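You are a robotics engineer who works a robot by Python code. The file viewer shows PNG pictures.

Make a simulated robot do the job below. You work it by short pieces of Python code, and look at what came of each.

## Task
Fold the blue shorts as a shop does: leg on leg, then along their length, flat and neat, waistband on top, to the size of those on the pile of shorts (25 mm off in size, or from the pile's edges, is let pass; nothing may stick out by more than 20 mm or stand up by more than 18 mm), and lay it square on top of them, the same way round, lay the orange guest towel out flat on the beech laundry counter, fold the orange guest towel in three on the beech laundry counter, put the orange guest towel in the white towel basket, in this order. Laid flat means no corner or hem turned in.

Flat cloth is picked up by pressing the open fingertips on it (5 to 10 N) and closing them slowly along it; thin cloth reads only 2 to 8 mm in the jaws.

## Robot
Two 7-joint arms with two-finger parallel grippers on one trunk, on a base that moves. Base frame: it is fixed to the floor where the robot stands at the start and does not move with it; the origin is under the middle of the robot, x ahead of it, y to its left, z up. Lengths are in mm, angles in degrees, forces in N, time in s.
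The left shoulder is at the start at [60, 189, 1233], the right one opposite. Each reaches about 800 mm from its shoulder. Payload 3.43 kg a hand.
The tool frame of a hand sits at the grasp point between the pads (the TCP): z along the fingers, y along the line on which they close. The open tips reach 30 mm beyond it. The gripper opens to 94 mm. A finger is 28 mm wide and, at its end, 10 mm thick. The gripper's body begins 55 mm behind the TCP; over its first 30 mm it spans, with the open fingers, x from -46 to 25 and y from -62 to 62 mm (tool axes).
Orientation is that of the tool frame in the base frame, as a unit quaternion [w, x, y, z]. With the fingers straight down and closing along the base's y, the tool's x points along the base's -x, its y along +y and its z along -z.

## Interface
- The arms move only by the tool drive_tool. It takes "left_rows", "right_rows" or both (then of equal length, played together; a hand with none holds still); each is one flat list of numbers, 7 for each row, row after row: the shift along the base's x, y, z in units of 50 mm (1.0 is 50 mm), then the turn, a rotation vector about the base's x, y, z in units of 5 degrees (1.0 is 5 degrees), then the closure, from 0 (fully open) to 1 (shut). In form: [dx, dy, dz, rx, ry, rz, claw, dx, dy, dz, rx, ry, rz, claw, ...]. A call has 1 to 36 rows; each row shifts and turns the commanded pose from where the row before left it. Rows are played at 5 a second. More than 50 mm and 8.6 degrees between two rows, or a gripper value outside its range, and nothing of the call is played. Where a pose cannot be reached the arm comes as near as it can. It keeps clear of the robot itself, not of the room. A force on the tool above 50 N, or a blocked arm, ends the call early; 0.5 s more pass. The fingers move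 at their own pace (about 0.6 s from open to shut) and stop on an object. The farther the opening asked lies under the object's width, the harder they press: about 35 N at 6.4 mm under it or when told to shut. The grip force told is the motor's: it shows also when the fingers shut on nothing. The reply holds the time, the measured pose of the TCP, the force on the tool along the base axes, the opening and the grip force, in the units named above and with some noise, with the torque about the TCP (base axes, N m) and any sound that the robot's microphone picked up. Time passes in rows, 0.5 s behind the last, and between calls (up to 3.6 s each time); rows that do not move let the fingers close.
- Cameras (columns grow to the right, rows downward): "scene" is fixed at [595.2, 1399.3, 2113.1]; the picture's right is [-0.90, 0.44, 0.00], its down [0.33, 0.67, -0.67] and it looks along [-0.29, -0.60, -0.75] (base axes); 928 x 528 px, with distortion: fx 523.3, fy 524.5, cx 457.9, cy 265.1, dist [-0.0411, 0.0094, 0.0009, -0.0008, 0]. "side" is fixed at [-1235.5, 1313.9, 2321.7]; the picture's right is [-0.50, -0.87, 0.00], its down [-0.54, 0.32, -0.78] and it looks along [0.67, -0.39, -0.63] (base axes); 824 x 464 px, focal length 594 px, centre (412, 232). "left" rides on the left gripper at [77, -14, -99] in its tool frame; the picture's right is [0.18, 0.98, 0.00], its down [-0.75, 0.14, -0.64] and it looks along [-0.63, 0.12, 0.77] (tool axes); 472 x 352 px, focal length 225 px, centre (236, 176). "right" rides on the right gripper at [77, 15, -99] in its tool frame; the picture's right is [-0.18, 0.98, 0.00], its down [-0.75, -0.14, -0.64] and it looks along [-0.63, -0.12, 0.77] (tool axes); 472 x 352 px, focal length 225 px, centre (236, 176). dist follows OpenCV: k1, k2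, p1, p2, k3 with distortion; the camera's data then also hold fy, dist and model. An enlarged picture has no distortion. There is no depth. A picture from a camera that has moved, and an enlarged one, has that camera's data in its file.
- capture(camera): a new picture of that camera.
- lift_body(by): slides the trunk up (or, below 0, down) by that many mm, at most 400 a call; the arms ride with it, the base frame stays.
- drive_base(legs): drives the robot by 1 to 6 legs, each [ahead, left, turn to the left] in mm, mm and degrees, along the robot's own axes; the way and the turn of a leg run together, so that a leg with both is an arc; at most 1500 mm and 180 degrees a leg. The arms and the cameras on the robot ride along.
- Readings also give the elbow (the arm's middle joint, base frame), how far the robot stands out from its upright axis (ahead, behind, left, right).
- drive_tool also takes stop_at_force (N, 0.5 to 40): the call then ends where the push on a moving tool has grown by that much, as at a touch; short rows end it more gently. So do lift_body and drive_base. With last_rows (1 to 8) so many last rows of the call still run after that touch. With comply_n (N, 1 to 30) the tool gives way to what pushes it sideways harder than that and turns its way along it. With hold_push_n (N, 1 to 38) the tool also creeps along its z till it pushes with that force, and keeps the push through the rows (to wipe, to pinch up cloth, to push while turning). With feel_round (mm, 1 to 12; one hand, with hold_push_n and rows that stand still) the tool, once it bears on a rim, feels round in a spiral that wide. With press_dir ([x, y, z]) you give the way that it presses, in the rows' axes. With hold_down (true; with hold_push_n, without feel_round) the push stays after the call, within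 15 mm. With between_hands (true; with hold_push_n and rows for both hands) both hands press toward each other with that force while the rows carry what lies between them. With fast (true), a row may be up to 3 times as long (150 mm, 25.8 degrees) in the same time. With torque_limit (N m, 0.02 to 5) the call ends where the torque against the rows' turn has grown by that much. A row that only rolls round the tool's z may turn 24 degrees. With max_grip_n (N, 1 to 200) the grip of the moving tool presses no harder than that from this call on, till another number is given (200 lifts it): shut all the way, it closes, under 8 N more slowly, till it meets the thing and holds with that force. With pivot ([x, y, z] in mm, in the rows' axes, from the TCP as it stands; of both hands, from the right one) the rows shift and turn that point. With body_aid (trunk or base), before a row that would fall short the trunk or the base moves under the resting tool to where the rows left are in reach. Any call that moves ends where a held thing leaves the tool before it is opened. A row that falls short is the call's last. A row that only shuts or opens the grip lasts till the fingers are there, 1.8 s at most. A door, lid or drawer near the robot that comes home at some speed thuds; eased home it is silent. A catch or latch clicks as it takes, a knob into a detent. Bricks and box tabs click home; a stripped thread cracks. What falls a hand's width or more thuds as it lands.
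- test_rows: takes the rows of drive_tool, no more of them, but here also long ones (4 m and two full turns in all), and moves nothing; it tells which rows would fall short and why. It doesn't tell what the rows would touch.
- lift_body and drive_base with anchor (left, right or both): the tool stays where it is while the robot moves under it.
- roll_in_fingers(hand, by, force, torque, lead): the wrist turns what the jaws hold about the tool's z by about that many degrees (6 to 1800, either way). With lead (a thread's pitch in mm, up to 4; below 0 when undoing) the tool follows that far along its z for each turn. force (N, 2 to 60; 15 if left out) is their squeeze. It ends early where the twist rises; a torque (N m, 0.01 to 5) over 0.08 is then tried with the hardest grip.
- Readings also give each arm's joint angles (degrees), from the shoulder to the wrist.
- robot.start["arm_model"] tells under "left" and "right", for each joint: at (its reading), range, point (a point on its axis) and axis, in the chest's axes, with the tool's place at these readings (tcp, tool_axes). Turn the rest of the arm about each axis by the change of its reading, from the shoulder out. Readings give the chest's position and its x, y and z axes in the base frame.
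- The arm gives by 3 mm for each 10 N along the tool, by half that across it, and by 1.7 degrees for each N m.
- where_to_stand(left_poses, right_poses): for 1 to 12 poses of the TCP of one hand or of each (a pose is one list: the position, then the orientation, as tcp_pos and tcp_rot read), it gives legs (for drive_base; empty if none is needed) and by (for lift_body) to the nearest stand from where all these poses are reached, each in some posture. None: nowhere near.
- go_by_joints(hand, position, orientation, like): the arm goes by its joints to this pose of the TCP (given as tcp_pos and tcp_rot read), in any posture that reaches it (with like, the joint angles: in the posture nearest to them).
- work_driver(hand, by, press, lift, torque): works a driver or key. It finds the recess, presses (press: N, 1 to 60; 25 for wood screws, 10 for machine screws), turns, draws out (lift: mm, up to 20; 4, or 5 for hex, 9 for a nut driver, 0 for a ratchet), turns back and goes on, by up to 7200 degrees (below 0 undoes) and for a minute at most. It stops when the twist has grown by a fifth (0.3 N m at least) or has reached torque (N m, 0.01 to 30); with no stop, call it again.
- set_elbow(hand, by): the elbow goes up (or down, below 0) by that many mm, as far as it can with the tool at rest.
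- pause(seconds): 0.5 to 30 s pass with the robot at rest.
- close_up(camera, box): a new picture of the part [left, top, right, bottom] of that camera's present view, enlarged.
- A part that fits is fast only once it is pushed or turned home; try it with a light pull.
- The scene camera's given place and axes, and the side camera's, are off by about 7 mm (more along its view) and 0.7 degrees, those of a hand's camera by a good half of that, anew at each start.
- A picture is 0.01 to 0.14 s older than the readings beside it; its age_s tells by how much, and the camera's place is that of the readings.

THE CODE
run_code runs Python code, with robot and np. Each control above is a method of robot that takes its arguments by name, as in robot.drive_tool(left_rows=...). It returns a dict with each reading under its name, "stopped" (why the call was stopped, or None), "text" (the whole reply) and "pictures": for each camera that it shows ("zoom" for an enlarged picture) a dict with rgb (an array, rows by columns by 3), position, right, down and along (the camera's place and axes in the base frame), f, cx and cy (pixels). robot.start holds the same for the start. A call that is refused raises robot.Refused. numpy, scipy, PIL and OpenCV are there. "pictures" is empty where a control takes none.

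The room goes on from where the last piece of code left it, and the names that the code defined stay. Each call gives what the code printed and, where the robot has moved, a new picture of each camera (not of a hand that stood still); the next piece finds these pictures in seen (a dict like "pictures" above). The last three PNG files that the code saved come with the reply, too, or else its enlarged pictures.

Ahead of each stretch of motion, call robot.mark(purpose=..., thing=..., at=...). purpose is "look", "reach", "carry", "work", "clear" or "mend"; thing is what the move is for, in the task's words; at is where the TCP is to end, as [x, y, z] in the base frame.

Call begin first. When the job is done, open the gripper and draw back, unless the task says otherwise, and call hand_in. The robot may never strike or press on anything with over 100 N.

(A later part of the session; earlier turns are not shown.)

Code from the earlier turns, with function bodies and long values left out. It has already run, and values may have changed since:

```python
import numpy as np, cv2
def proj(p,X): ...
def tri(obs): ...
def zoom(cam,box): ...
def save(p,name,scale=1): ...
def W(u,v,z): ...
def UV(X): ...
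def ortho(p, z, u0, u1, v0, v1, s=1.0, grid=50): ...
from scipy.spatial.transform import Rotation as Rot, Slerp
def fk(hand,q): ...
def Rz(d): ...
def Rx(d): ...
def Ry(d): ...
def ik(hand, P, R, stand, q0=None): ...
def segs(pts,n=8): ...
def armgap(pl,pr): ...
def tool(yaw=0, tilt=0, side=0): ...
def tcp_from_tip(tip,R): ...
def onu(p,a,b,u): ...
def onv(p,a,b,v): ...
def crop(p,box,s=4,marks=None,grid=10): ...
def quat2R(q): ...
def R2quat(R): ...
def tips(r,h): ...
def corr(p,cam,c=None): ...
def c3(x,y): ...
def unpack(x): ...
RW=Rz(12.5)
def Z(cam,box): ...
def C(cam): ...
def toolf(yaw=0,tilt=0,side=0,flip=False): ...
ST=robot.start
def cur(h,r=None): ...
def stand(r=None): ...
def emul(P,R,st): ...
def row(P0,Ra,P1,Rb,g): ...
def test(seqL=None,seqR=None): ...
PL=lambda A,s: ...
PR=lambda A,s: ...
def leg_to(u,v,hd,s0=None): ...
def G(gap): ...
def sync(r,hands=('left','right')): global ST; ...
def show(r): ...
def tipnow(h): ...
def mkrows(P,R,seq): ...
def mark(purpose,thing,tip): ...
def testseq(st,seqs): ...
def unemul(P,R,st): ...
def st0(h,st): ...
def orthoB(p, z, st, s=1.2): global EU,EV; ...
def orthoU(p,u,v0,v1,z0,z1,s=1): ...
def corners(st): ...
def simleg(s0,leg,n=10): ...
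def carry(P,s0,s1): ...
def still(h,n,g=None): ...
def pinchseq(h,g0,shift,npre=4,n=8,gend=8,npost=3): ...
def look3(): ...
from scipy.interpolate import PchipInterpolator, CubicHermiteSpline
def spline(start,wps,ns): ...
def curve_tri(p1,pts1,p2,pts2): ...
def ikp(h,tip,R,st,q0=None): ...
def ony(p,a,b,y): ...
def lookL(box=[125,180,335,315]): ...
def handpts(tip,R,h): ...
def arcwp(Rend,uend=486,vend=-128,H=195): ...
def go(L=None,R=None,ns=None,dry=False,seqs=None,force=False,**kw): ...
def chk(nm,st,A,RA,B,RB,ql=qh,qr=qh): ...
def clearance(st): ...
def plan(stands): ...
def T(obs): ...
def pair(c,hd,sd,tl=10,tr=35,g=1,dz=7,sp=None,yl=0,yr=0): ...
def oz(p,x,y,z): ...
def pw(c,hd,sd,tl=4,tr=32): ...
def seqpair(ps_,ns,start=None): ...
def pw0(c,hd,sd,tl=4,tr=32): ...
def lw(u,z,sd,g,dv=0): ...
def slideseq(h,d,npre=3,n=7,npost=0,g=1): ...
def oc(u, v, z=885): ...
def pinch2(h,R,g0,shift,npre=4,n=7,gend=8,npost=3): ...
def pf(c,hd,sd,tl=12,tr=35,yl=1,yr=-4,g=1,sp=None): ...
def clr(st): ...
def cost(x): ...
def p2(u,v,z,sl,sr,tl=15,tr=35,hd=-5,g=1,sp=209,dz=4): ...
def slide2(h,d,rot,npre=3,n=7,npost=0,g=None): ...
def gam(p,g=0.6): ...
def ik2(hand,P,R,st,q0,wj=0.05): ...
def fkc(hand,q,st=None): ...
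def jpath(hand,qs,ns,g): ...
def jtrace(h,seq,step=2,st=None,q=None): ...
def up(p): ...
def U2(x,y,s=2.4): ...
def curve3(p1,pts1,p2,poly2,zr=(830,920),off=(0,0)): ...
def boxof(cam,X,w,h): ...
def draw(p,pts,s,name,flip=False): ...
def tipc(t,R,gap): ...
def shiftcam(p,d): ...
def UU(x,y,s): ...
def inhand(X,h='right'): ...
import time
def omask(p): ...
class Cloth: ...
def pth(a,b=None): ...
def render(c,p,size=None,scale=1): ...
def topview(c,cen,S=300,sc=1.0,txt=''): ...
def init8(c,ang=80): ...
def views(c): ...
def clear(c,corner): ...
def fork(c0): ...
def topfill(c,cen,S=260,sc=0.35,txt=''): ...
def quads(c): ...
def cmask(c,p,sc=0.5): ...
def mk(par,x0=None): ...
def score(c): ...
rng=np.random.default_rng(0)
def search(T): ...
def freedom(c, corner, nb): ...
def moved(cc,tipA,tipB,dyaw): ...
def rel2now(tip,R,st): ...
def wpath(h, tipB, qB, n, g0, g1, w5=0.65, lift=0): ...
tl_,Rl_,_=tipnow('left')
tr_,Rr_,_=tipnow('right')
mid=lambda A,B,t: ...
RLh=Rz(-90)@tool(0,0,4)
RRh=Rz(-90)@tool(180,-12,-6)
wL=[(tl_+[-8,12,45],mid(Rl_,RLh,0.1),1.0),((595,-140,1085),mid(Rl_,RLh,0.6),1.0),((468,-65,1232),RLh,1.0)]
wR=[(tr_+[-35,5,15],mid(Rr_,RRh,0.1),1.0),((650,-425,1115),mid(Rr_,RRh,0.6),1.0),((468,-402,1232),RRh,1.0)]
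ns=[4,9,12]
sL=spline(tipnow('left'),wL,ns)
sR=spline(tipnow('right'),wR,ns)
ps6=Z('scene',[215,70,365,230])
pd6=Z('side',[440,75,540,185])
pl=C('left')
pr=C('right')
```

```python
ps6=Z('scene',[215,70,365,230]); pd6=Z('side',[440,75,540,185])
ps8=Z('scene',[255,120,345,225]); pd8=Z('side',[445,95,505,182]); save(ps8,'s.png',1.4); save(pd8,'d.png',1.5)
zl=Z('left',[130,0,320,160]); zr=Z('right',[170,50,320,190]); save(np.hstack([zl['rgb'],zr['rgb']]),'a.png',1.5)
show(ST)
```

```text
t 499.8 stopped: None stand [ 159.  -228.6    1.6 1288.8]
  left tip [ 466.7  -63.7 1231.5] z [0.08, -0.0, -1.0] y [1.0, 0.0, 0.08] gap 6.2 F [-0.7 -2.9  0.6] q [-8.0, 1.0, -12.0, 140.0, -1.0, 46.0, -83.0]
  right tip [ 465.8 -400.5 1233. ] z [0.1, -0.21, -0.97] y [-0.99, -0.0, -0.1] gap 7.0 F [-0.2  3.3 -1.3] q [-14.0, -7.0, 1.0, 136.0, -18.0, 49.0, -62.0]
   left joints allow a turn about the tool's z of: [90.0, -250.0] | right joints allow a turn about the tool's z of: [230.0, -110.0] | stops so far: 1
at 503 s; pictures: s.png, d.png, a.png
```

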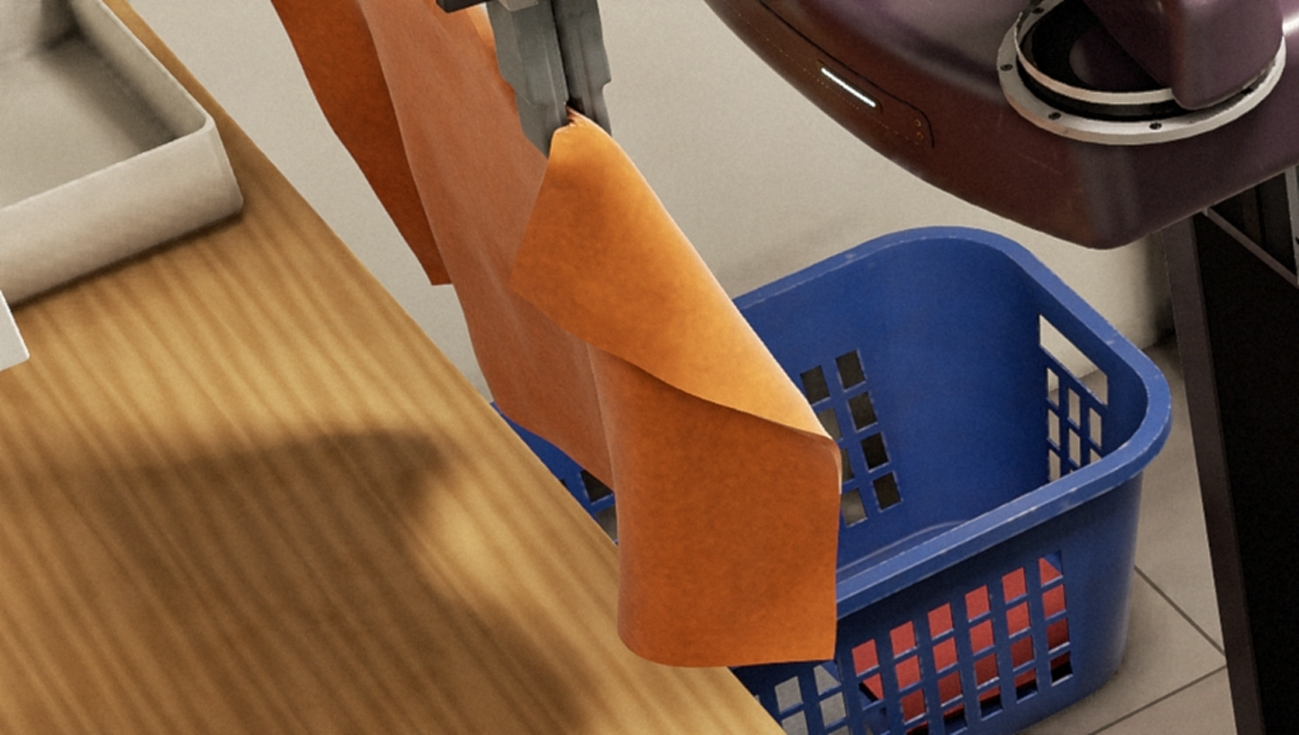

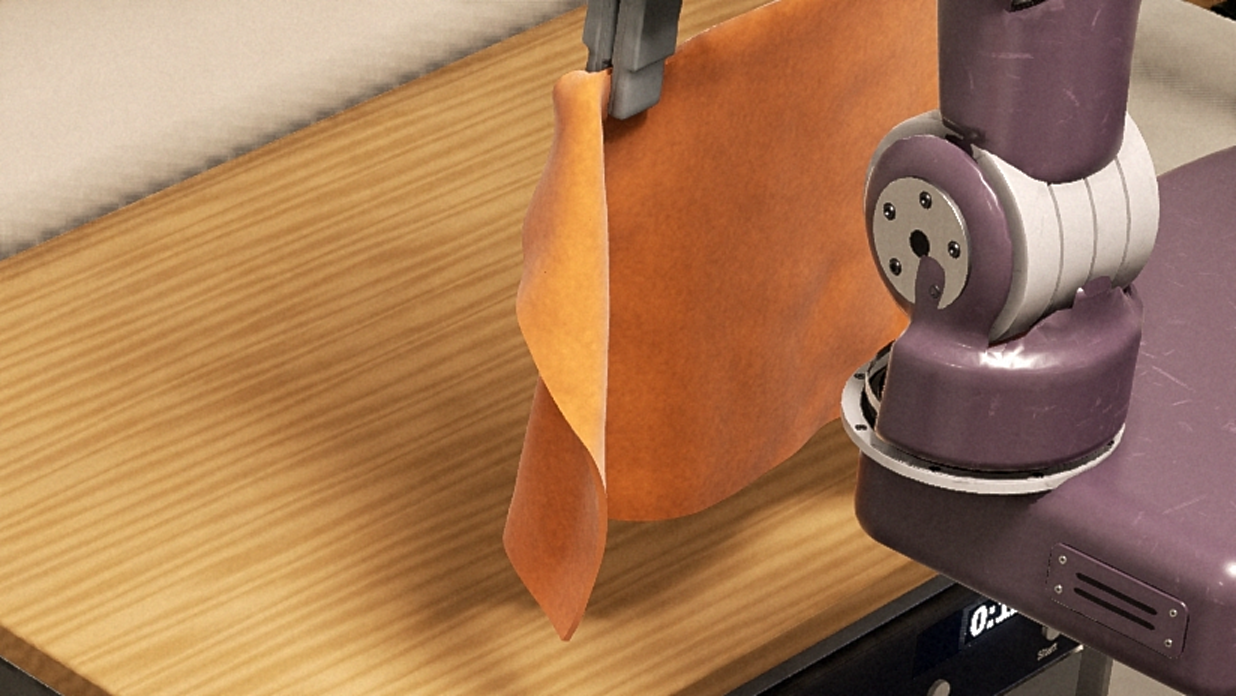

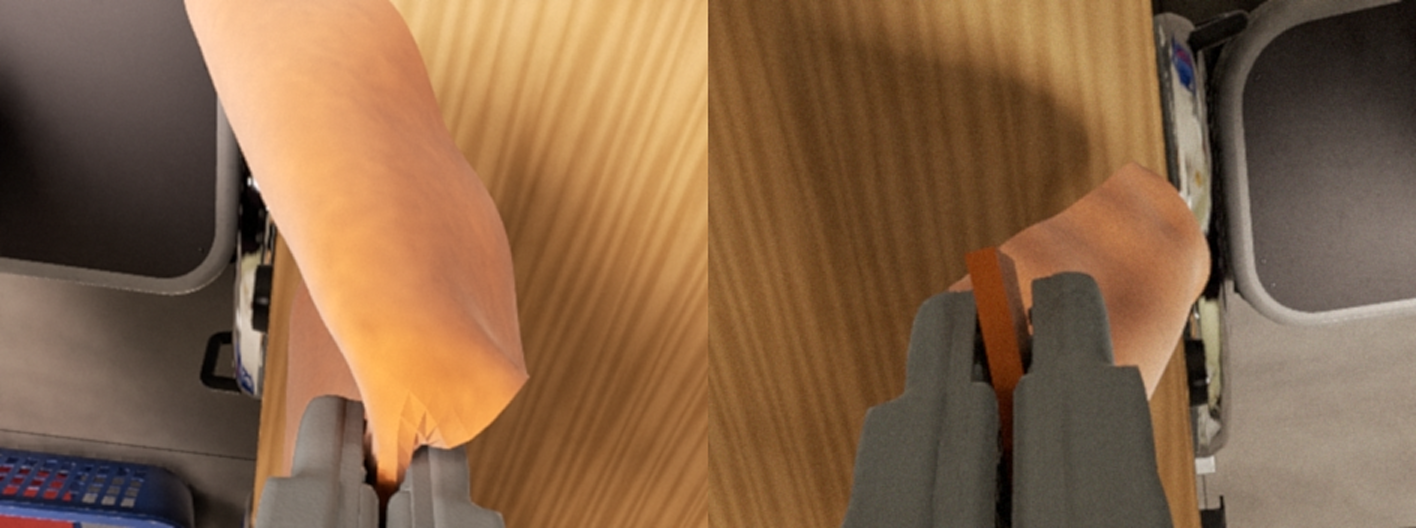

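```python
print('B',T([(ps8,834/1.4,658/1.4),(pd8,568/1.5,640/1.5)]))
print('fold',T([(ps8,838/1.4,448/1.4),(pd8,603/1.5,480/1.5)]))
for u in (440,460,480,500,520): print(u,'A',onu(ps8,432/1.4,284/1.4,u).round(),'C',onu(ps8,510/1.4,287/1.4,u).round(),'bottom',onu(ps8,495/1.4,403/1.4,u).round(),onu(pd8,700/1.5,512/1.5,u).round(),onu(pd8,840/1.5,418/1.5,u).round())
for v in (-100,-80,-60,-40): 
    X=onv(ps8,510/1.4,287/1.4,v); print(v,X.round(),proj(pd8,(RW@X)[None])*1.5,proj(zl,(RW@X)[None])*1.5)
```

```text
B (array([429.8,  -9.5, 959.7]), [0.7, 0.7])
fold (array([ 406.3,   -1.3, 1074.1]), [3.0, 3.0])
440 A [ 440. -440.  928.] C [ 440. -301. 1007.] bottom [ 440. -394.  876.] [ 440. -119.  987.] [ 440. -229. 1001.]
460 A [ 460. -364.  981.] C [ 460. -231. 1056.] bottom [ 460. -320.  932.] [ 460. -143.  968.] [ 460. -255.  981.]
480 A [ 480. -288. 1035.] C [ 480. -162. 1106.] bottom [ 480. -246.  988.] [ 480. -168.  948.] [ 480. -281.  962.]
500 A [ 500. -212. 1088.] C [ 500.  -92. 1156.] bottom [ 500. -172. 1044.] [ 500. -193.  928.] [ 500. -307.  942.]
520 A [ 520. -136. 1142.] C [ 520.  -22. 1206.] bottom [ 520.  -98. 1100.] [ 520. -217.  909.] [ 520. -333.  923.]
-100 [ 498. -100. 1151.] [[618.3 206. ]] [[437.6 426.7]]
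-80 [ 503.  -80. 1165.] [[585.  189.2]] [[479.3 392.7]]
-60 [ 509.  -60. 1179.] [[551.4 172.3]] [[531.  350.6]]
-40 [ 515.  -40. 1194.] [[517.2 155.1]] [[596.8 296.9]]
at 503 s; pictures: none, as the robot has not moved
```

```python
tLn,RLn_,_=tipnow('left'); tRn,RRn_,_=tipnow('right')
def mk2(par,nx=25,ny=16):
    Lb,ks,a,b,ang,slack=par
    c=Cloth(Lb,a=a,b=b,nx=nx,ny=ny,ks=ks,mus=0.6,th=0.0075,mu=0.4); I=c.I; hx=a/(nx-1); hy=b/(ny-1)
    c.x=np.c_[np.full(c.N,0.467),-0.412+c.X[:,0],1.262-c.X[:,1]]
    over=np.maximum(c.X[:,0]-0.36,0); c.x[:,0]+=over*(0.5-c.X[:,1]/b*0.9)+0.02*(c.X[:,1]/b)*np.cos(np.minimum(c.X[:,0],0.36)/0.36*2*np.pi)*0.5
    ids=np.array([I[0,0],I[1,0],I[0,1],I[1,1]]); an=np.radians(ang); bis=np.array([-np.sin(an),0,np.cos(an)]); per=np.array([-np.cos(an),0,-np.sin(an)])
    gR=(ids,np.array([0.016,0,-0.016])+c.X[ids,:1]*(bis+per)/2**.5+c.X[ids,1:]*(bis-per)/2**.5)
    i0=int((0.350+slack)/hx); idl=[]; loc=[]
    for i in (i0,i0+1):
        x=i*hx-(0.350+slack)
        for j,(y,z) in enumerate(((0.005,0.0),(0,-hy*0.96),(-0.005,0.0))): idl.append(I[i,j]); loc.append((x,y,z))
    gL=(np.array(idl),np.array(loc)); gs=[gL,gR]; ps_=[(tLn,RLn_),(tRn,RRn_)]
    xs=[c.x[g[0]].copy() for g in gs]; c.damp=12
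    for k in range(50):
        t_=min(1,k/30); c.pins=[(g[0],x*(1-t_)+(p[0]/1e3+g[1]@p[1].T)*t_) for g,x,p in zip(gs,xs,ps_)]; c.step(0.015)
    c.damp=3; c.run(gs,[pth(p) for p in ps_],1.6,0.016); return c,gs
def views2(c): return np.hstack([render(c,ps6)[30:494,250:650],render(c,pd6)[:,250:600],topview(c,(470,-220),464,0.9)])
ims=[]; M2=[]
for par in ((0.012,0.01,0.46,0.30,70,0.0),(0.016,0.02,0.47,0.30,70,0.0),(0.02,0.05,0.47,0.30,60,0.0)):
    c,gs=mk2(par); M2.append((c,gs)); ims.append(views2(c))
save(np.vstack(ims),'h.png')
```

```text
at 503 s; pictures: h.png
```

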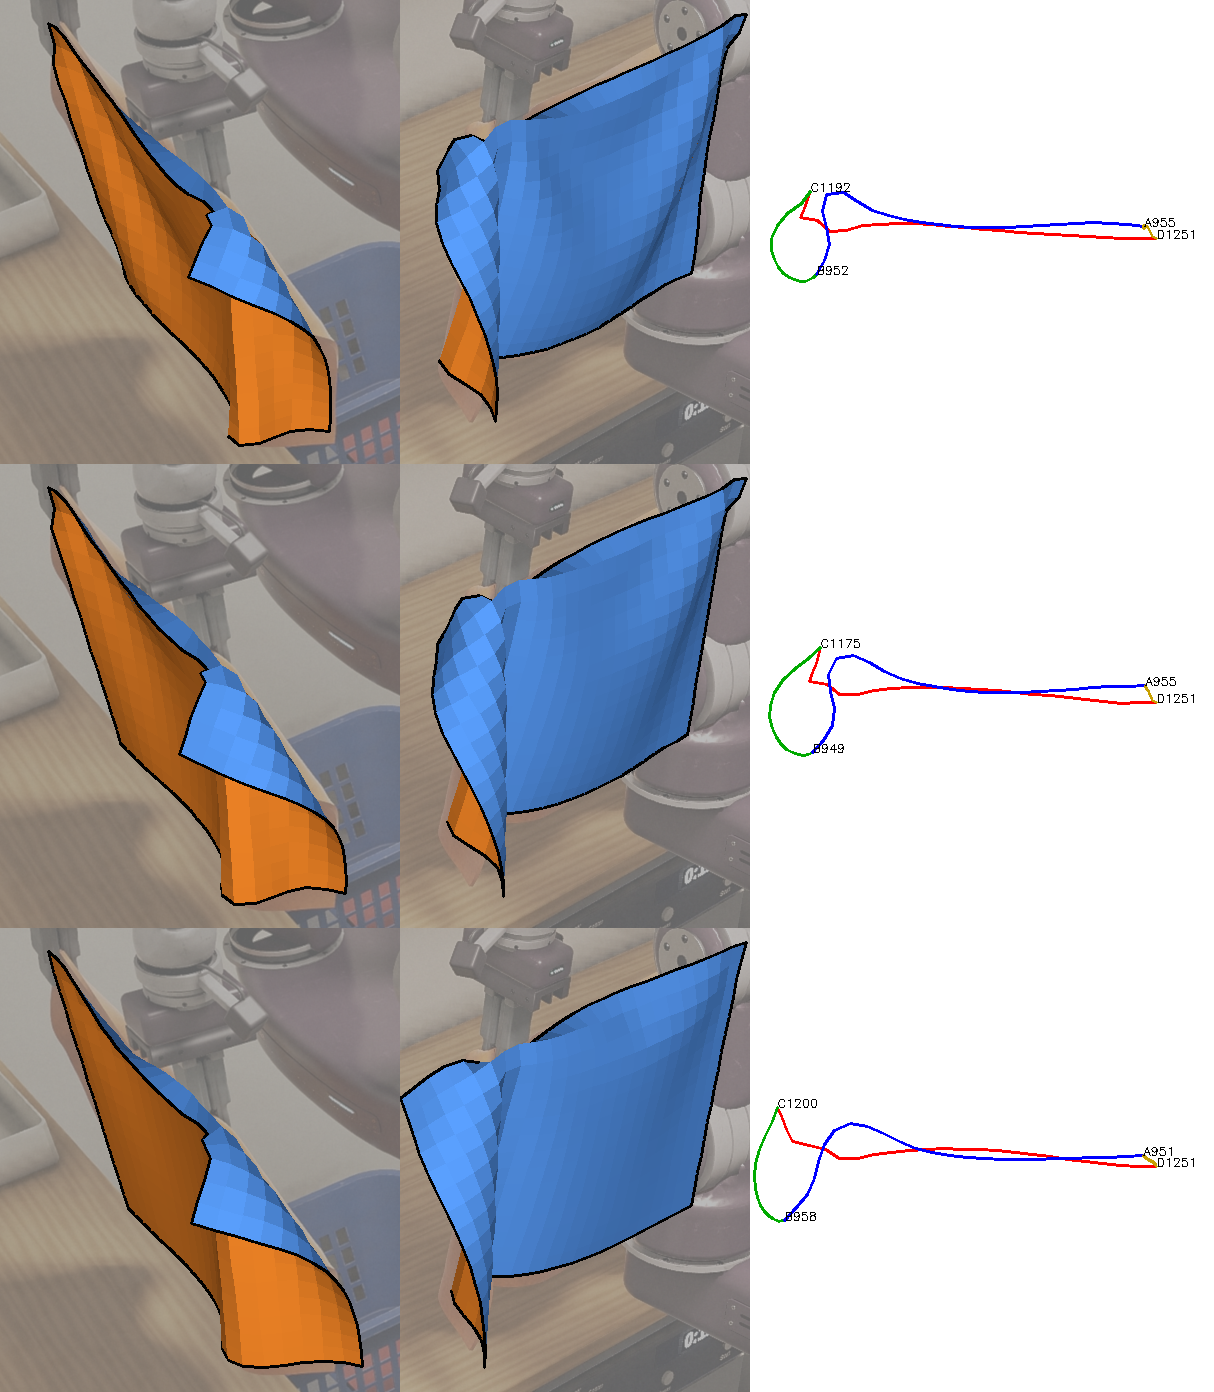

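```python
def simseq(c,gs,seqs,dt=0.0125,row=0.2,start=None):
    # seqs: list (per grab) of rows (TCP,R,g)
    n=len(seqs[0]); fs=[]
    for s,st in zip(seqs,start):
        tp=np.array([st[0]]+[P+30*R[:,2] for P,R,g in s]); sl=Slerp(np.arange(n+1),Rot.from_matrix([st[1]]+[R for P,R,g in s])); ip=PchipInterpolator(np.arange(n+1),tp)
        fs.append(lambda t,ip=ip,sl=sl:(ip(min(t,1)*n),sl(min(t,1)*n).as_matrix()))
    c.run(gs,fs,n*row,dt); c.run(gs,[lambda t,f=f:f(1) for f in fs],0.4,dt)
def relax(c,T=0.8):
    c.run([],[],T,0.0125)
def RLf(lean=0,yaw=0,tilt=0): return Rz(-90+yaw)@tool(0,tilt,lean)
def RRf(lean=0,yaw=0,tilt=-12): return Rz(-90+yaw)@tool(180,tilt,-lean)
def two(wps,ns):
    # wps: (u,vL,z,RL,RR)
    wL=[((u,v,z),A,1.0) for u,v,z,A,B in wps]; wR=[((u,v-334,z),B,1.0) for u,v,z,A,B in wps]
    return spline(tipnow('left'),wL,ns),spline(tipnow('right'),wR,ns)
M2=[mk2(p) for p in ((0.013,0.01,0.475,0.305,70,0.0),(0.016,0.02,0.48,0.305,70,0.0))]
def trial(opts,mus=((0,0.3),(1,0.3),(1,0.7))):
    rows=[]
    for im_,mu in mus:
        tiles=[]
        for nm,(wps,ns) in opts.items():
            c=fork(M2[im_][0]); c.table=0.875; c.mu=mu; c.damp=1.0; simseq(c,M2[im_][1],two(wps,ns),start=[(tLn,RLn_),(tRn,RRn_)]); relax(c)
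            tiles.append(topfill(c,(660,-200),250,0.42,nm))
        rows.append(np.hstack(tiles))
    save(np.vstack(rows),'h.png')
t0=time.time()
opts={'fwd':([(480,-64,1160,RLf(4),RRf(6)),(640,-64,1010,RLf(8),RRf(8)),(815,-64,885,RLf(12),RRf(12))],[4,7,8]),
'fwd yaw+50':([(480,-64,1160,RLf(4,25),RRf(6)),(640,-64,1010,RLf(8,50),RRf(8)),(815,-64,885,RLf(12,20),RRf(12))],[4,7,8]),
'fwd right':([(480,-14,1160,RLf(4),RRf(6)),(640,-64,1010,RLf(8),RRf(8)),(815,-160,885,RLf(12),RRf(12))],[4,7,8]),
'back':([(850,-64,1185,RLf(55),RRf(55)),(700,-64,1040,RLf(45),RRf(45)),(500,-64,885,RLf(25),RRf(25))],[14,7,8]),
'back yaw-40':([(850,-64,1185,RLf(55),RRf(55)),(700,-64,1040,RLf(45,-20),RRf(45)),(500,-64,885,RLf(25,-20),RRf(25))],[14,7,8]),
'back right':([(850,20,1185,RLf(55),RRf(55)),(700,-50,1040,RLf(45),RRf(45)),(500,-140,885,RLf(25),RRf(25))],[14,7,8])}
trial(opts); print(time.time()-t0)
```

```text
34.16014528274536
at 503 s; pictures: h.png
```

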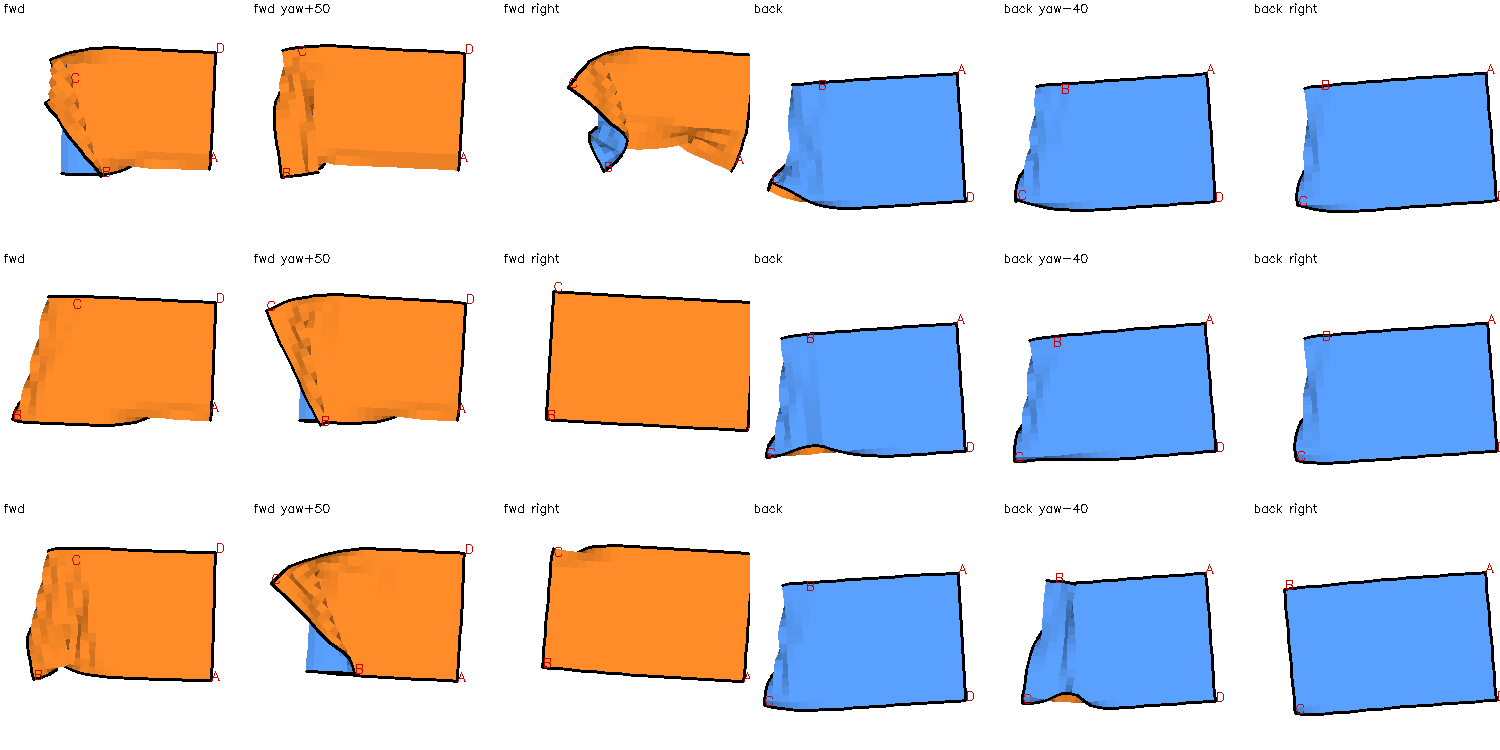

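```python
def build(p,fwd=True):
    u1,v1,z1,u2,v2,z2,u3,v3,yl,dzl,ly,n2=p; n2=int(round(n2)); D=333
    def pr_(u,v,z,lean,yl,dz,ly):
        du=ly; dv=np.sqrt(D**2-dz**2-du**2); al=np.degrees(np.arctan2(du,dv)); ti=np.degrees(np.arcsin(dz/D))
        return ((u,v,z),RLf(lean,yl+al,0),1.0),((u+du,v-dv,z+dz),RRf(lean+2,al,-12),1.0)
    le=(4,8,12) if fwd else (55,45,25)
    Wp=[pr_(u1,v1,z1,le[0],yl*0.5,dzl,max(ly,-10)*0.3 if fwd else ly*0.3),pr_(u2,v2,z2,le[1],yl,dzl*0.5,ly),pr_(u3,v3,884,le[2],0,0,0)]
    ns=[7 if fwd else 15,n2,n2+1]
    return spline(tipnow('left'),[w[0] for w in Wp],ns),spline(tipnow('right'),[w[1] for w in Wp],ns)
def area(c):
    m=np.zeros((400,400),np.uint8); q=((c.x[:,:2]*1e3-[660,-220])*0.5+200)
    for qq in quads(c): cv2.fillConvexPoly(m,(q[qq]*16).round().astype(np.int32),1,shift=4)
    a,b=c.X[-1]; return m.sum()/((a*500+1)*(b*500+1))
SET=((0,0.35),(1,0.35),(0,0.65),(1,0.65))
def ev(p,fwd,cut=None,keep=False):
    sq=build(p,fwd); tot=0; cs=[]
    for k,(im_,mu) in enumerate(SET):
        c=fork(M2[im_][0]); c.table=0.875; c.mu=mu; c.damp=1.0; simseq(c,M2[im_][1],sq,0.016,start=[(tLn,RLn_),(tRn,RRn_)]); a0=area(c); c.run([],[],0.5,0.016); a1=area(c)
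        tot+=max(0,0.95-a0)+(1-a1); cs.append(c)
        if cut is not None and tot>cut: return 9,cs
    return tot,cs
LO={True:np.array([462,-64,1140,580,-160,960,790,-220,-30,0,-90,5]),False:np.array([800,-64,1150,620,-160,960,480,-220,-50,0,-90,5])}
HI={True:np.array([540,30,1215,720,10,1080,835,-110,50,100,90,10]),False:np.array([880,30,1215,760,10,1080,510,-110,30,100,90,10])}
P0={True:np.array([475,10,1185,650,-64,1010,820,-170,0,30,0,7.]),False:np.array([860,25,1185,700,-60,1040,490,-170,0,20,0,7.])}
PP={True:[],False:[]}
def srch(fwd,T,sig=0.22):
    t0=time.time(); pop=PP[fwd]; n=0
    while time.time()-t0<T:
        p=P0[fwd] if not pop else np.clip(pop[int(rng.integers(0,min(3,len(pop))))][1]+rng.normal(size=12)*(HI[fwd]-LO[fwd])*sig,LO[fwd],HI[fwd])
        try: s,cs=ev(p,fwd,pop[2][0] if len(pop)>2 else None)
        except Exception as e: continue
        n+=1
        if s<9: pop.append((s,p,cs)); pop.sort(key=lambda x:x[0])
    print(fwd,n); [print(round(x[0],3),x[1].round().astype(int).tolist()) for x in pop[:3]]
srch(True,130); srch(False,100)
save(np.vstack([np.hstack([topfill(c,(660,-250),250,0.42) for c in x[2]]) for x in PP[True][:2]+PP[False][:2]]),'h.png')
```

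```text
True 27
0.501 [535, -64, 1157, 720, 8, 1066, 835, -201, -30, 0, -90, 6]
0.634 [534, -47, 1149, 707, 10, 1068, 835, -220, -30, 0, -86, 5]
0.638 [516, -64, 1163, 707, 10, 1079, 835, -220, 6, 0, -90, 5]
False 18
0.179 [859, 30, 1176, 649, -35, 1003, 481, -122, 2, 0, -40, 8]
0.181 [856, 30, 1176, 682, -95, 1030, 488, -165, -6, 0, -44, 7]
0.221 [845, 8, 1181, 641, -22, 990, 480, -110, 9, 0, -90, 7]
at 503 s; pictures: h.png
```

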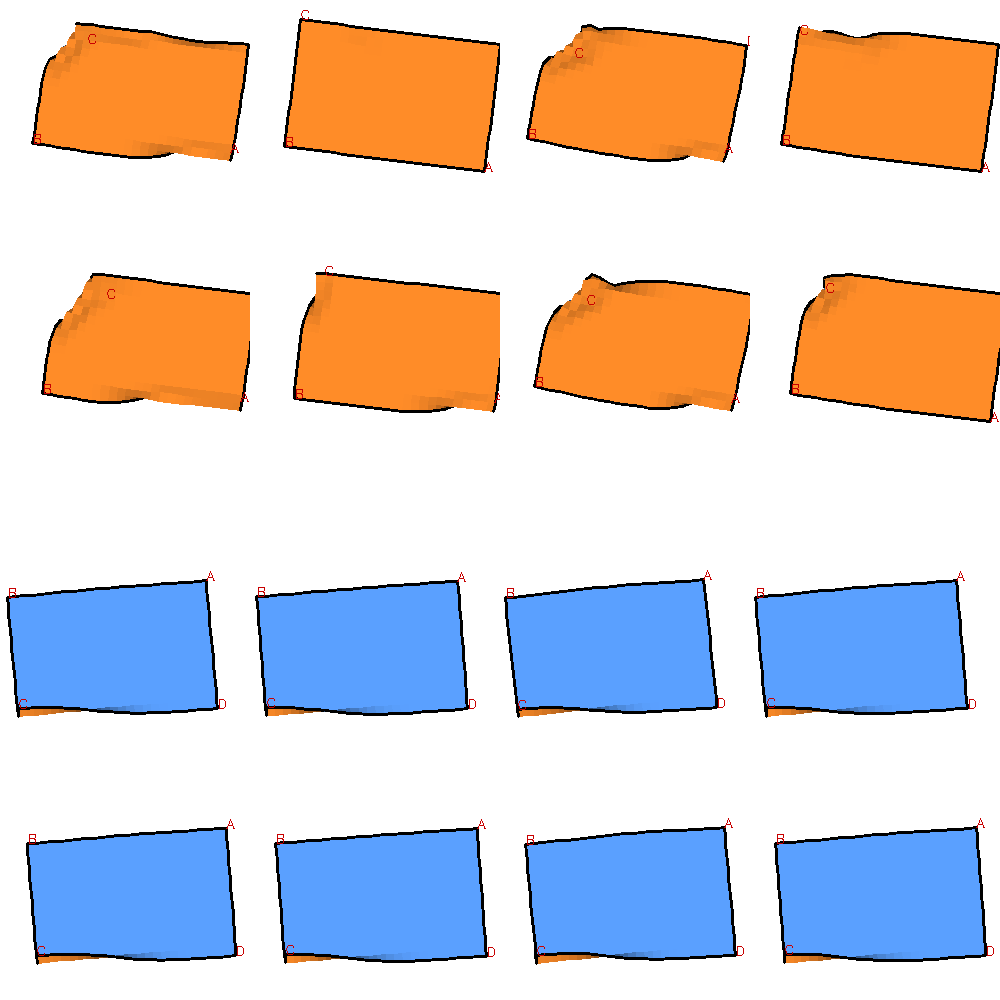

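```python
M2+= [mk2(p) for p in ((0.0115,0.015,0.48,0.30,75,0.0),(0.0145,0.005,0.485,0.305,65,0.002),(0.018,0.04,0.485,0.30,70,0.0))]
def buildB(p,hold=0,n1=15):
    u1,v1,z1,u2,v2,z2,u3,v3,yl,dzl,ly,n2=p; n2=int(round(n2)); D=333
    def pr_(u,v,z,lean,yl,dz,du):
        dv=np.sqrt(D**2-dz**2-du**2); al=np.degrees(np.arctan2(du,dv))
        return ((u,v,z),RLf(lean,yl+al,0),1.0),((u+du,v-dv,z+dz),RRf(lean+2,al,-12),1.0)
    Wp=[pr_(u1,v1,z1,55,yl*0.5,dzl,ly*0.4),pr_(u2,v2,z2,45,yl,dzl*0.5,ly),pr_(u3,v3,886,25,0,0,-22)]
    out=[]
    for k,h in enumerate(('left','right')):
        s1=spline(tipnow(h),[Wp[0][k]],[n1]); out.append(s1+[s1[-1]]*hold+spline(Wp[0][k],[w[k] for w in Wp[1:]],[n2,n2+1]))
    return out
SET2=((0,0.25),(1,0.3),(2,0.5),(3,0.4),(4,0.5),(0,0.9),(3,0.8))
def runB(sq,k,damp=1.0,rel=True):
    im_,mu=SET2[k]; c=fork(M2[im_][0]); c.table=0.875; c.mu=mu; c.damp=damp; simseq(c,M2[im_][1],sq,0.016,start=[(tLn,RLn_),(tRn,RRn_)]); return c
t0=time.time(); rows=[]
pA=[865,30,1176,665,-50,1012,503,-135,0,0,-45,8]
for hold,damp in ((0,1.0),(2,0.5),(8,2.0)):
    rows.append(np.hstack([topfill(runB(buildB(pA,hold),k,damp),(660,-250),220,0.38,str(SET2[k])) for k in range(7)]))
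sq=buildB(pA,0); fr=[]
for n in (15,17,19,21,23,26,29):
    c=fork(M2[0][0]); c.table=0.875; c.mu=0.4; c.damp=1; simseq(c,M2[0][1],[s[:n] for s in sq],0.016,start=[(tLn,RLn_),(tRn,RRn_)]); fr.append(topfill(c,(700,-150),220,0.38,'row %d'%n))
rows.append(np.hstack(fr)); save(np.vstack(rows),'h.png'); print(time.time()-t0)
```

```text
75.28747487068176
at 503 s; pictures: h.png
```

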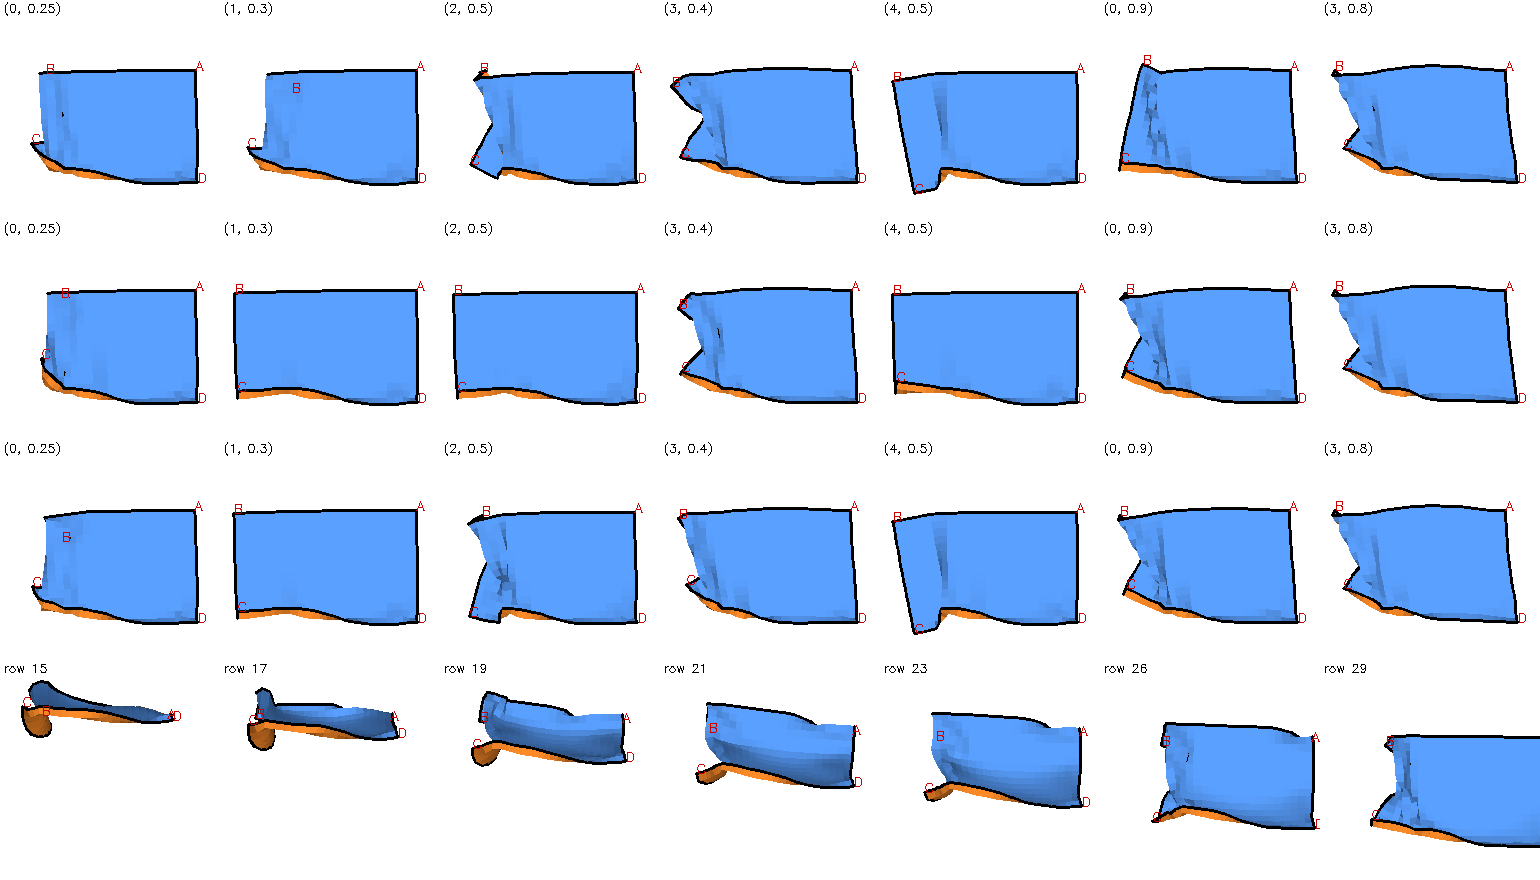

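```python
def poseB(u,v,z,lean,yl,dz,du,D=333):
    dv=np.sqrt(D**2-dz**2-du**2); al=np.degrees(np.arctan2(du,dv))
    return ((u,v,z),RLf(lean,yl+al,0),1.0),((u+du,v-dv,z+dz),RRf(lean+2,al,-12),1.0)
W1=poseB(855,35,1185,55,0,0,0); HANG=[]
for im_ in range(5):
    c=fork(M2[im_][0]); c.table=0.875; c.damp=2.5; sq=[spline(tipnow(h),[W1[k]],[18]) for k,h in enumerate(('left','right'))]
    simseq(c,M2[im_][1],[s+[s[-1]]*10 for s in sq],0.016,start=[(tLn,RLn_),(tRn,RRn_)]); c.v[:]=0; HANG.append(c)
def build3(p):
    a=poseB(p[0],p[1],p[2],53,p[3],p[4],p[5]); b=poseB(p[6],p[7],p[8],42,p[9],p[10],p[11]); e=poseB(503,p[12],886,25,0,0,-22)
    ns=[int(round(x)) for x in p[13:16]]
    return [spline(W1[k],[a[k],b[k],e[k]],ns) for k in range(2)]
L3=np.array([720,-130,1060,-40,0,-110, 560,-240,930,-40,0,-130, -260, 3,4,4]); H3=np.array([860,35,1170,40,130,40, 740,0,1070,40,130,40, -110, 8,9,9])
ORD=[3,0,5,2,1,6,4]
def ev3(p,cut=None):
    sq=build3(p); tot=0; cs=[]
    for s in sq:
        Pp=np.array([x[0] for x in s]); 
        if np.linalg.norm(np.diff(Pp,axis=0),axis=1).max()>49: return 9,cs
    for n_,k in enumerate(ORD):
        im_,mu=SET2[k]; c=fork(HANG[im_]); c.mu=mu; c.damp=1.0; simseq(c,M2[im_][1],sq,0.02,start=[w[:2] for w in W1])
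        tot+=max(0,0.945-area(c)); cs.append(c)
        if cut is not None and tot>cut*min(1,(n_+2.5)/7): return 9,cs
    return tot,cs
P3=[]; SEED=[np.array(x,float) for x in ([800,-70,1125,0,0,-20, 660,-160,1010,0,0,-45, -240, 5,6,7],[810,-40,1110,0,60,-20, 670,-130,980,0,80,-60, -220, 5,6,7],[780,-10,1130,0,0,-60, 640,-80,1000,0,0,-90, -170, 4,6,7],[820,-100,1120,0,40,0, 690,-200,1010,0,40,-30, -260, 6,6,7])]
def srch3(T,sig=0.2):
    t0=time.time(); n=0
    while time.time()-t0<T:
        if SEED: p=SEED.pop(); cut=None
        else: p=np.clip(P3[int(rng.integers(0,min(3,len(P3))))][1]+rng.normal(size=16)*(H3-L3)*sig*(rng.random(16)<0.6),L3,H3); cut=P3[2][0]
        try: s,cs=ev3(p,cut)
        except Exception as e: continue
        n+=1
        if s<9: P3.append((s,p,cs)); P3.sort(key=lambda x:x[0])
    print(n); [print(round(x[0],3),x[1].round().astype(int).tolist()) for x in P3[:4]]
    save(np.vstack([np.hstack([topfill(c,(660,-300),220,0.38) for c in x[2]]) for x in P3[:3]]),'h.png')
srch3(220)
```

```text
95
0.082 [856, -51, 1120, 17, 40, 20, 690, -199, 1029, 2, 40, 40, -246, 7, 7, 9]
0.149 [839, -104, 1130, -28, 45, 19, 694, -182, 1031, 38, 40, -26, -260, 6, 6, 9]
0.175 [845, -84, 1104, 30, 52, 31, 683, -189, 1029, 5, 45, 40, -260, 6, 6, 9]
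0.178 [780, -10, 1130, 0, 0, -60, 640, -80, 1000, 0, 0, -90, -170, 4, 6, 7]
at 503 s; pictures: h.png
```

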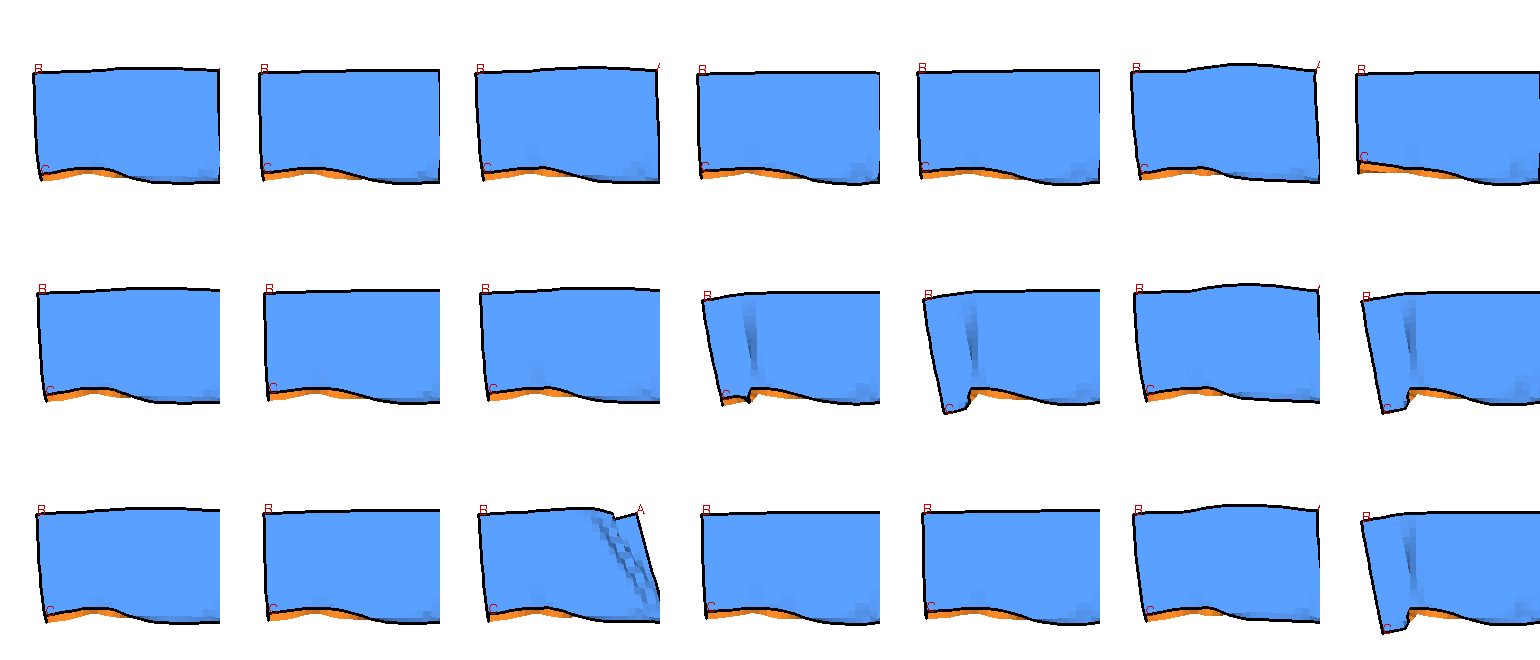

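```python
def smooth(h,w,n):
    t0_,R0_,_=tipnow(h); f=pth((t0_,R0_),w[:2]); return [(f(k/n)[0]-30*f(k/n)[1][:,2],f(k/n)[1],w[2]) for k in range(1,n+1)]
s1={h:smooth(h,W1[k],20) for k,h in enumerate(('left','right'))}
pB=P3[0][1].copy(); s2=build3(pB)
for k,h in enumerate(('left','right')):
    q=jtrace(h,s1[h],4); jtrace(h,s2[k],4,q=q)
go(seqs=s1,dry=True)
def cabgap(seq):
    best=1e9
    for P,R,g in seq:
        for d,r_ in ((55,65),(120,65),(205,55)):
            X=P-d*R[:,2]; best=min(best,np.hypot(max(705-X[0],0),max(1400-X[2],0))-r_)
    return round(best)
print([cabgap(s) for s in list(s1.values())+s2])
print([np.round(c.x[c.I[:,-1],2].min()*1e3) for c,g in M2],[np.round(c.x[c.I[-1,-1]]*1e3) for c,g in M2])
```

```text
left 4 0.0 [-5, 5, -12, 138, -1, 40, -86]
left 8 0.0 [0, 15, -11, 131, 2, 23, -93]
left 12 0.0 [4, 29, -11, 120, 37, 6, -132]
left 16 0.2 [7, 14, 49, 66, 75, 7, -170]
left 20 0.0 [8, 18, 60, 45, 75, 8, -170]
left 4 0.0 [-3, 22, 58, 47, 86, -10, -168]
left 8 0.0 [-13, 30, 57, 42, 99, -24, -169]
left 12 0.0 [-26, 21, 62, 61, 84, -25, -146]
left 16 0.0 [-36, 19, 65, 74, 70, -26, -124]
left 20 0.0 [-45, 26, 68, 79, 55, -26, -103]
left 23 0.0 [-48, 30, 68, 79, 47, -23, -94]
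right 4 0.0 [-16, -2, 1, 133, -22, 43, -56]
right 8 0.0 [-18, 9, 2, 125, -39, 31, -37]
right 12 0.0 [-19, 25, 2, 112, -73, 25, -1]
right 16 0.0 [-19, 39, 2, 96, -98, 28, 24]
right 20 0.0 [-19, 46, 2, 88, -105, 30, 29]
right 4 0.0 [-13, 47, 2, 88, -113, 25, 33]
right 8 0.0 [-5, 48, 2, 90, -131, 19, 44]
right 12 2.2 [8, 12, 64, 65, -162, 10, 64]
right 16 13.3 [16, -6, 93, 61, -162, 8, 58]
right 20 26.8 [21, 3, 93, 76, -162, 26, 58]
right 23 27.4 [26, 13, 93, 77, -162, 31, 56]
{'left': [28.7, 3.8], 'right': [28.9, 3.8]} every row is in reach
[34, 42, 40, 44]
[np.float64(938.0), np.float64(945.0), np.float64(944.0), np.float64(930.0), np.float64(955.0)] [array([417., -47., 938.]), array([407., -23., 945.]), array([423., -38., 944.]), array([422., -39., 930.]), array([402.,   3., 955.])]
at 503 s; pictures: scene, side
```

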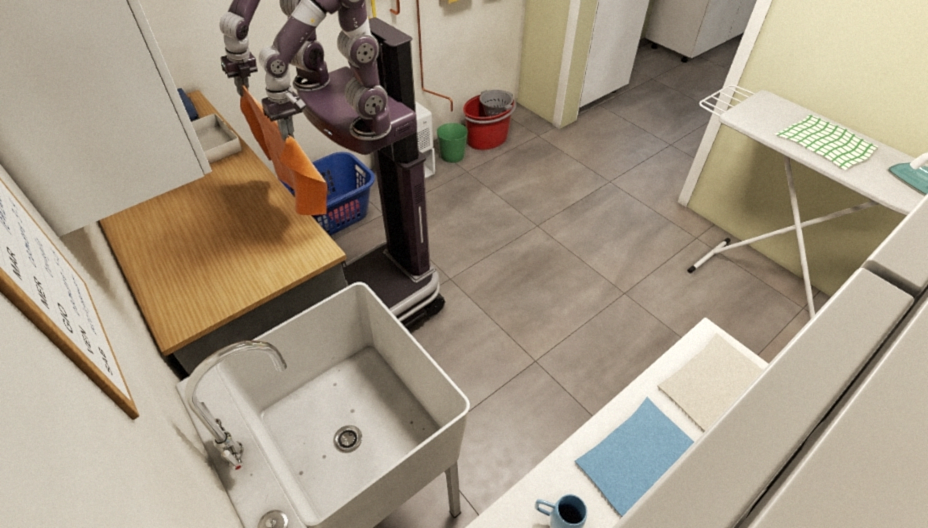

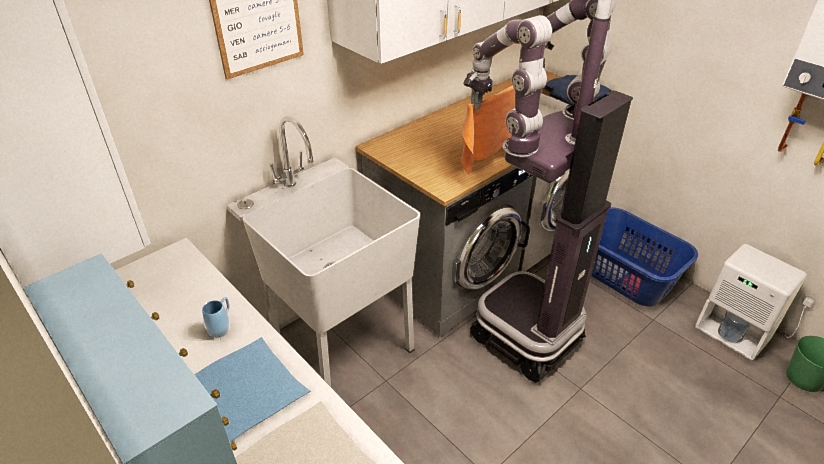

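```python
def build3(p):
    a=poseB(p[0],p[1],p[2],49,p[3],p[4],p[5]); b=poseB(p[6],p[7],p[8],28,p[9],p[10],p[11]); e=poseB(503,p[12],886,4,0,0,-22)
    ns=[int(round(x)) for x in p[13:16]]
    return [spline(W1[k],[a[k],b[k],e[k]],ns) for k in range(2)]
W1=poseB(850,35,1178,52,0,0,0); WM=poseB(640,-20,1210,26,0,0,0)
s2=build3(pB)
for tz in (1130,1090):
  st=stand()[:3]+(tz,); print('trunk',tz)
  for k,h in enumerate(('left','right')):
    q=jtrace(h,smooth(h,WM[k],12),12); P_=tcp_from_tip(*WM[k][:2])
    for z in np.linspace(1289,tz,6): e,q=ik2(h,P_,WM[k][1],stand()[:3]+(z,),q)
    print(h,'after lowering',round(e,1),q.round().astype(int).tolist())
    sc=spline(WM[k],[W1[k]],[12]); q=jtrace(h,sc,6,st=st,q=q); jtrace(h,s2[k],5,st=st,q=q); print('gap',cabgap(sc),cabgap(s2[k]))
print(ST['chest position'],[ (k,v) for k,v in ST.items() if 'trunk' in k or 'stands' in k])
```

```text
trunk 1130
left 12 0.0 [1, 20, -11, 127, 4, 18, -97]
left after lowering 0.0 [1, 11, -15, 107, 2, 51, -94]
left 6 0.0 [5, 23, -14, 99, 8, 33, -102]
left 12 0.0 [7, 38, -14, 87, 23, 19, -117]
left 5 0.0 [-5, 41, -13, 87, -41, 22, -39]
left 10 0.0 [-17, 42, -13, 91, -41, 31, -29]
left 15 0.0 [-29, 34, -11, 112, -33, 28, -28]
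left 20 0.0 [-37, 37, -9, 126, -25, 18, -31]
left 23 0.0 [-39, 41, -8, 127, -8, 16, -49]
gap 24 35
right 12 0.0 [-18, 14, 2, 120, -47, 29, -28]
right after lowering 5.7 [-18, 9, -11, 107, -25, 53, -56]
right 6 0.0 [-19, 23, -10, 96, -39, 42, -42]
right 12 0.0 [-19, 39, -10, 82, -58, 34, -24]
right 5 0.0 [-11, 40, -10, 81, -47, 28, -39]
right 10 0.0 [1, 36, -10, 89, -23, 24, -72]
right 15 0.0 [14, 27, -8, 113, -9, 19, -98]
right 20 0.1 [23, 27, -3, 138, -77, 6, -33]
right 23 0.0 [27, 33, -1, 142, -114, 10, 3]
gap 33 36
trunk 1090
left 12 0.0 [1, 20, -11, 127, 4, 18, -97]
left after lowering 14.3 [1, 7, -12, 103, 2, 53, -94]
left 6 0.0 [5, 21, -12, 91, 6, 41, -100]
left 12 0.0 [7, 35, -12, 80, 17, 26, -111]
left 5 0.0 [-5, 38, -11, 81, -31, 27, -49]
left 10 0.0 [-17, 38, -10, 85, -35, 37, -36]
left 15 0.0 [-29, 29, -9, 108, -27, 34, -35]
left 20 0.0 [-37, 30, -7, 124, -18, 25, -38]
left 23 0.0 [-39, 34, -6, 126, -6, 23, -52]
gap 24 35
right 12 0.0 [-18, 14, 2, 120, -47, 29, -28]
right after lowering 22.6 [-17, 6, -12, 106, -24, 53, -60]
right 6 0.0 [-19, 23, -12, 90, -34, 48, -49]
right 12 0.0 [-19, 38, -12, 77, -49, 38, -34]
right 5 0.0 [-11, 40, -12, 75, -39, 33, -49]
right 10 0.0 [1, 35, -11, 84, -18, 31, -78]
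right 15 0.0 [14, 24, -10, 110, -7, 26, -100]
right 20 0.0 [23, 21, -6, 138, -30, 11, -81]
right 23 0.0 [27, 26, -5, 144, -63, 10, -49]
gap 33 36
[202.3, -186.4, 1288.8] [('trunk travel left (down, up)', [-858.0, 132.0]), ('stands out', [360.0, 260.0, 260.0, 270.0])]
at 503 s; pictures: none, as the robot has not moved
```

```python
WM=poseB(680,-10,1205,32,0,0,0)
s1={h:smooth(h,WM[k],14) for k,h in enumerate(('left','right'))}
print([cabgap(s) for s in s1.values()])
for k,h in enumerate(('left','right')):
    q=jtrace(h,s1[h],7); P_=tcp_from_tip(*WM[k][:2])
    for z in np.linspace(1289,1125,6): e,q=ik2(h,P_,WM[k][1],stand()[:3]+(z,),q)
    print(h,'after lowering',round(e,1),q.round().astype(int).tolist())
go(seqs=s1,dry=True)
```

```text
[60, 65]
left 7 0.0 [-1, 12, -11, 133, 0, 28, -90]
left 14 0.0 [3, 24, -11, 124, 13, 11, -106]
left after lowering 0.0 [3, 14, -14, 105, 3, 44, -96]
right 7 0.0 [-17, 6, 2, 128, -32, 34, -44]
right 14 0.0 [-19, 19, 2, 117, -61, 26, -14]
right after lowering 0.0 [-19, 9, -2, 98, -30, 50, -51]
{'left': [22.3, 2.9], 'right': [22.5, 3.0]} every row is in reach
at 503 s; pictures: scene, side
```

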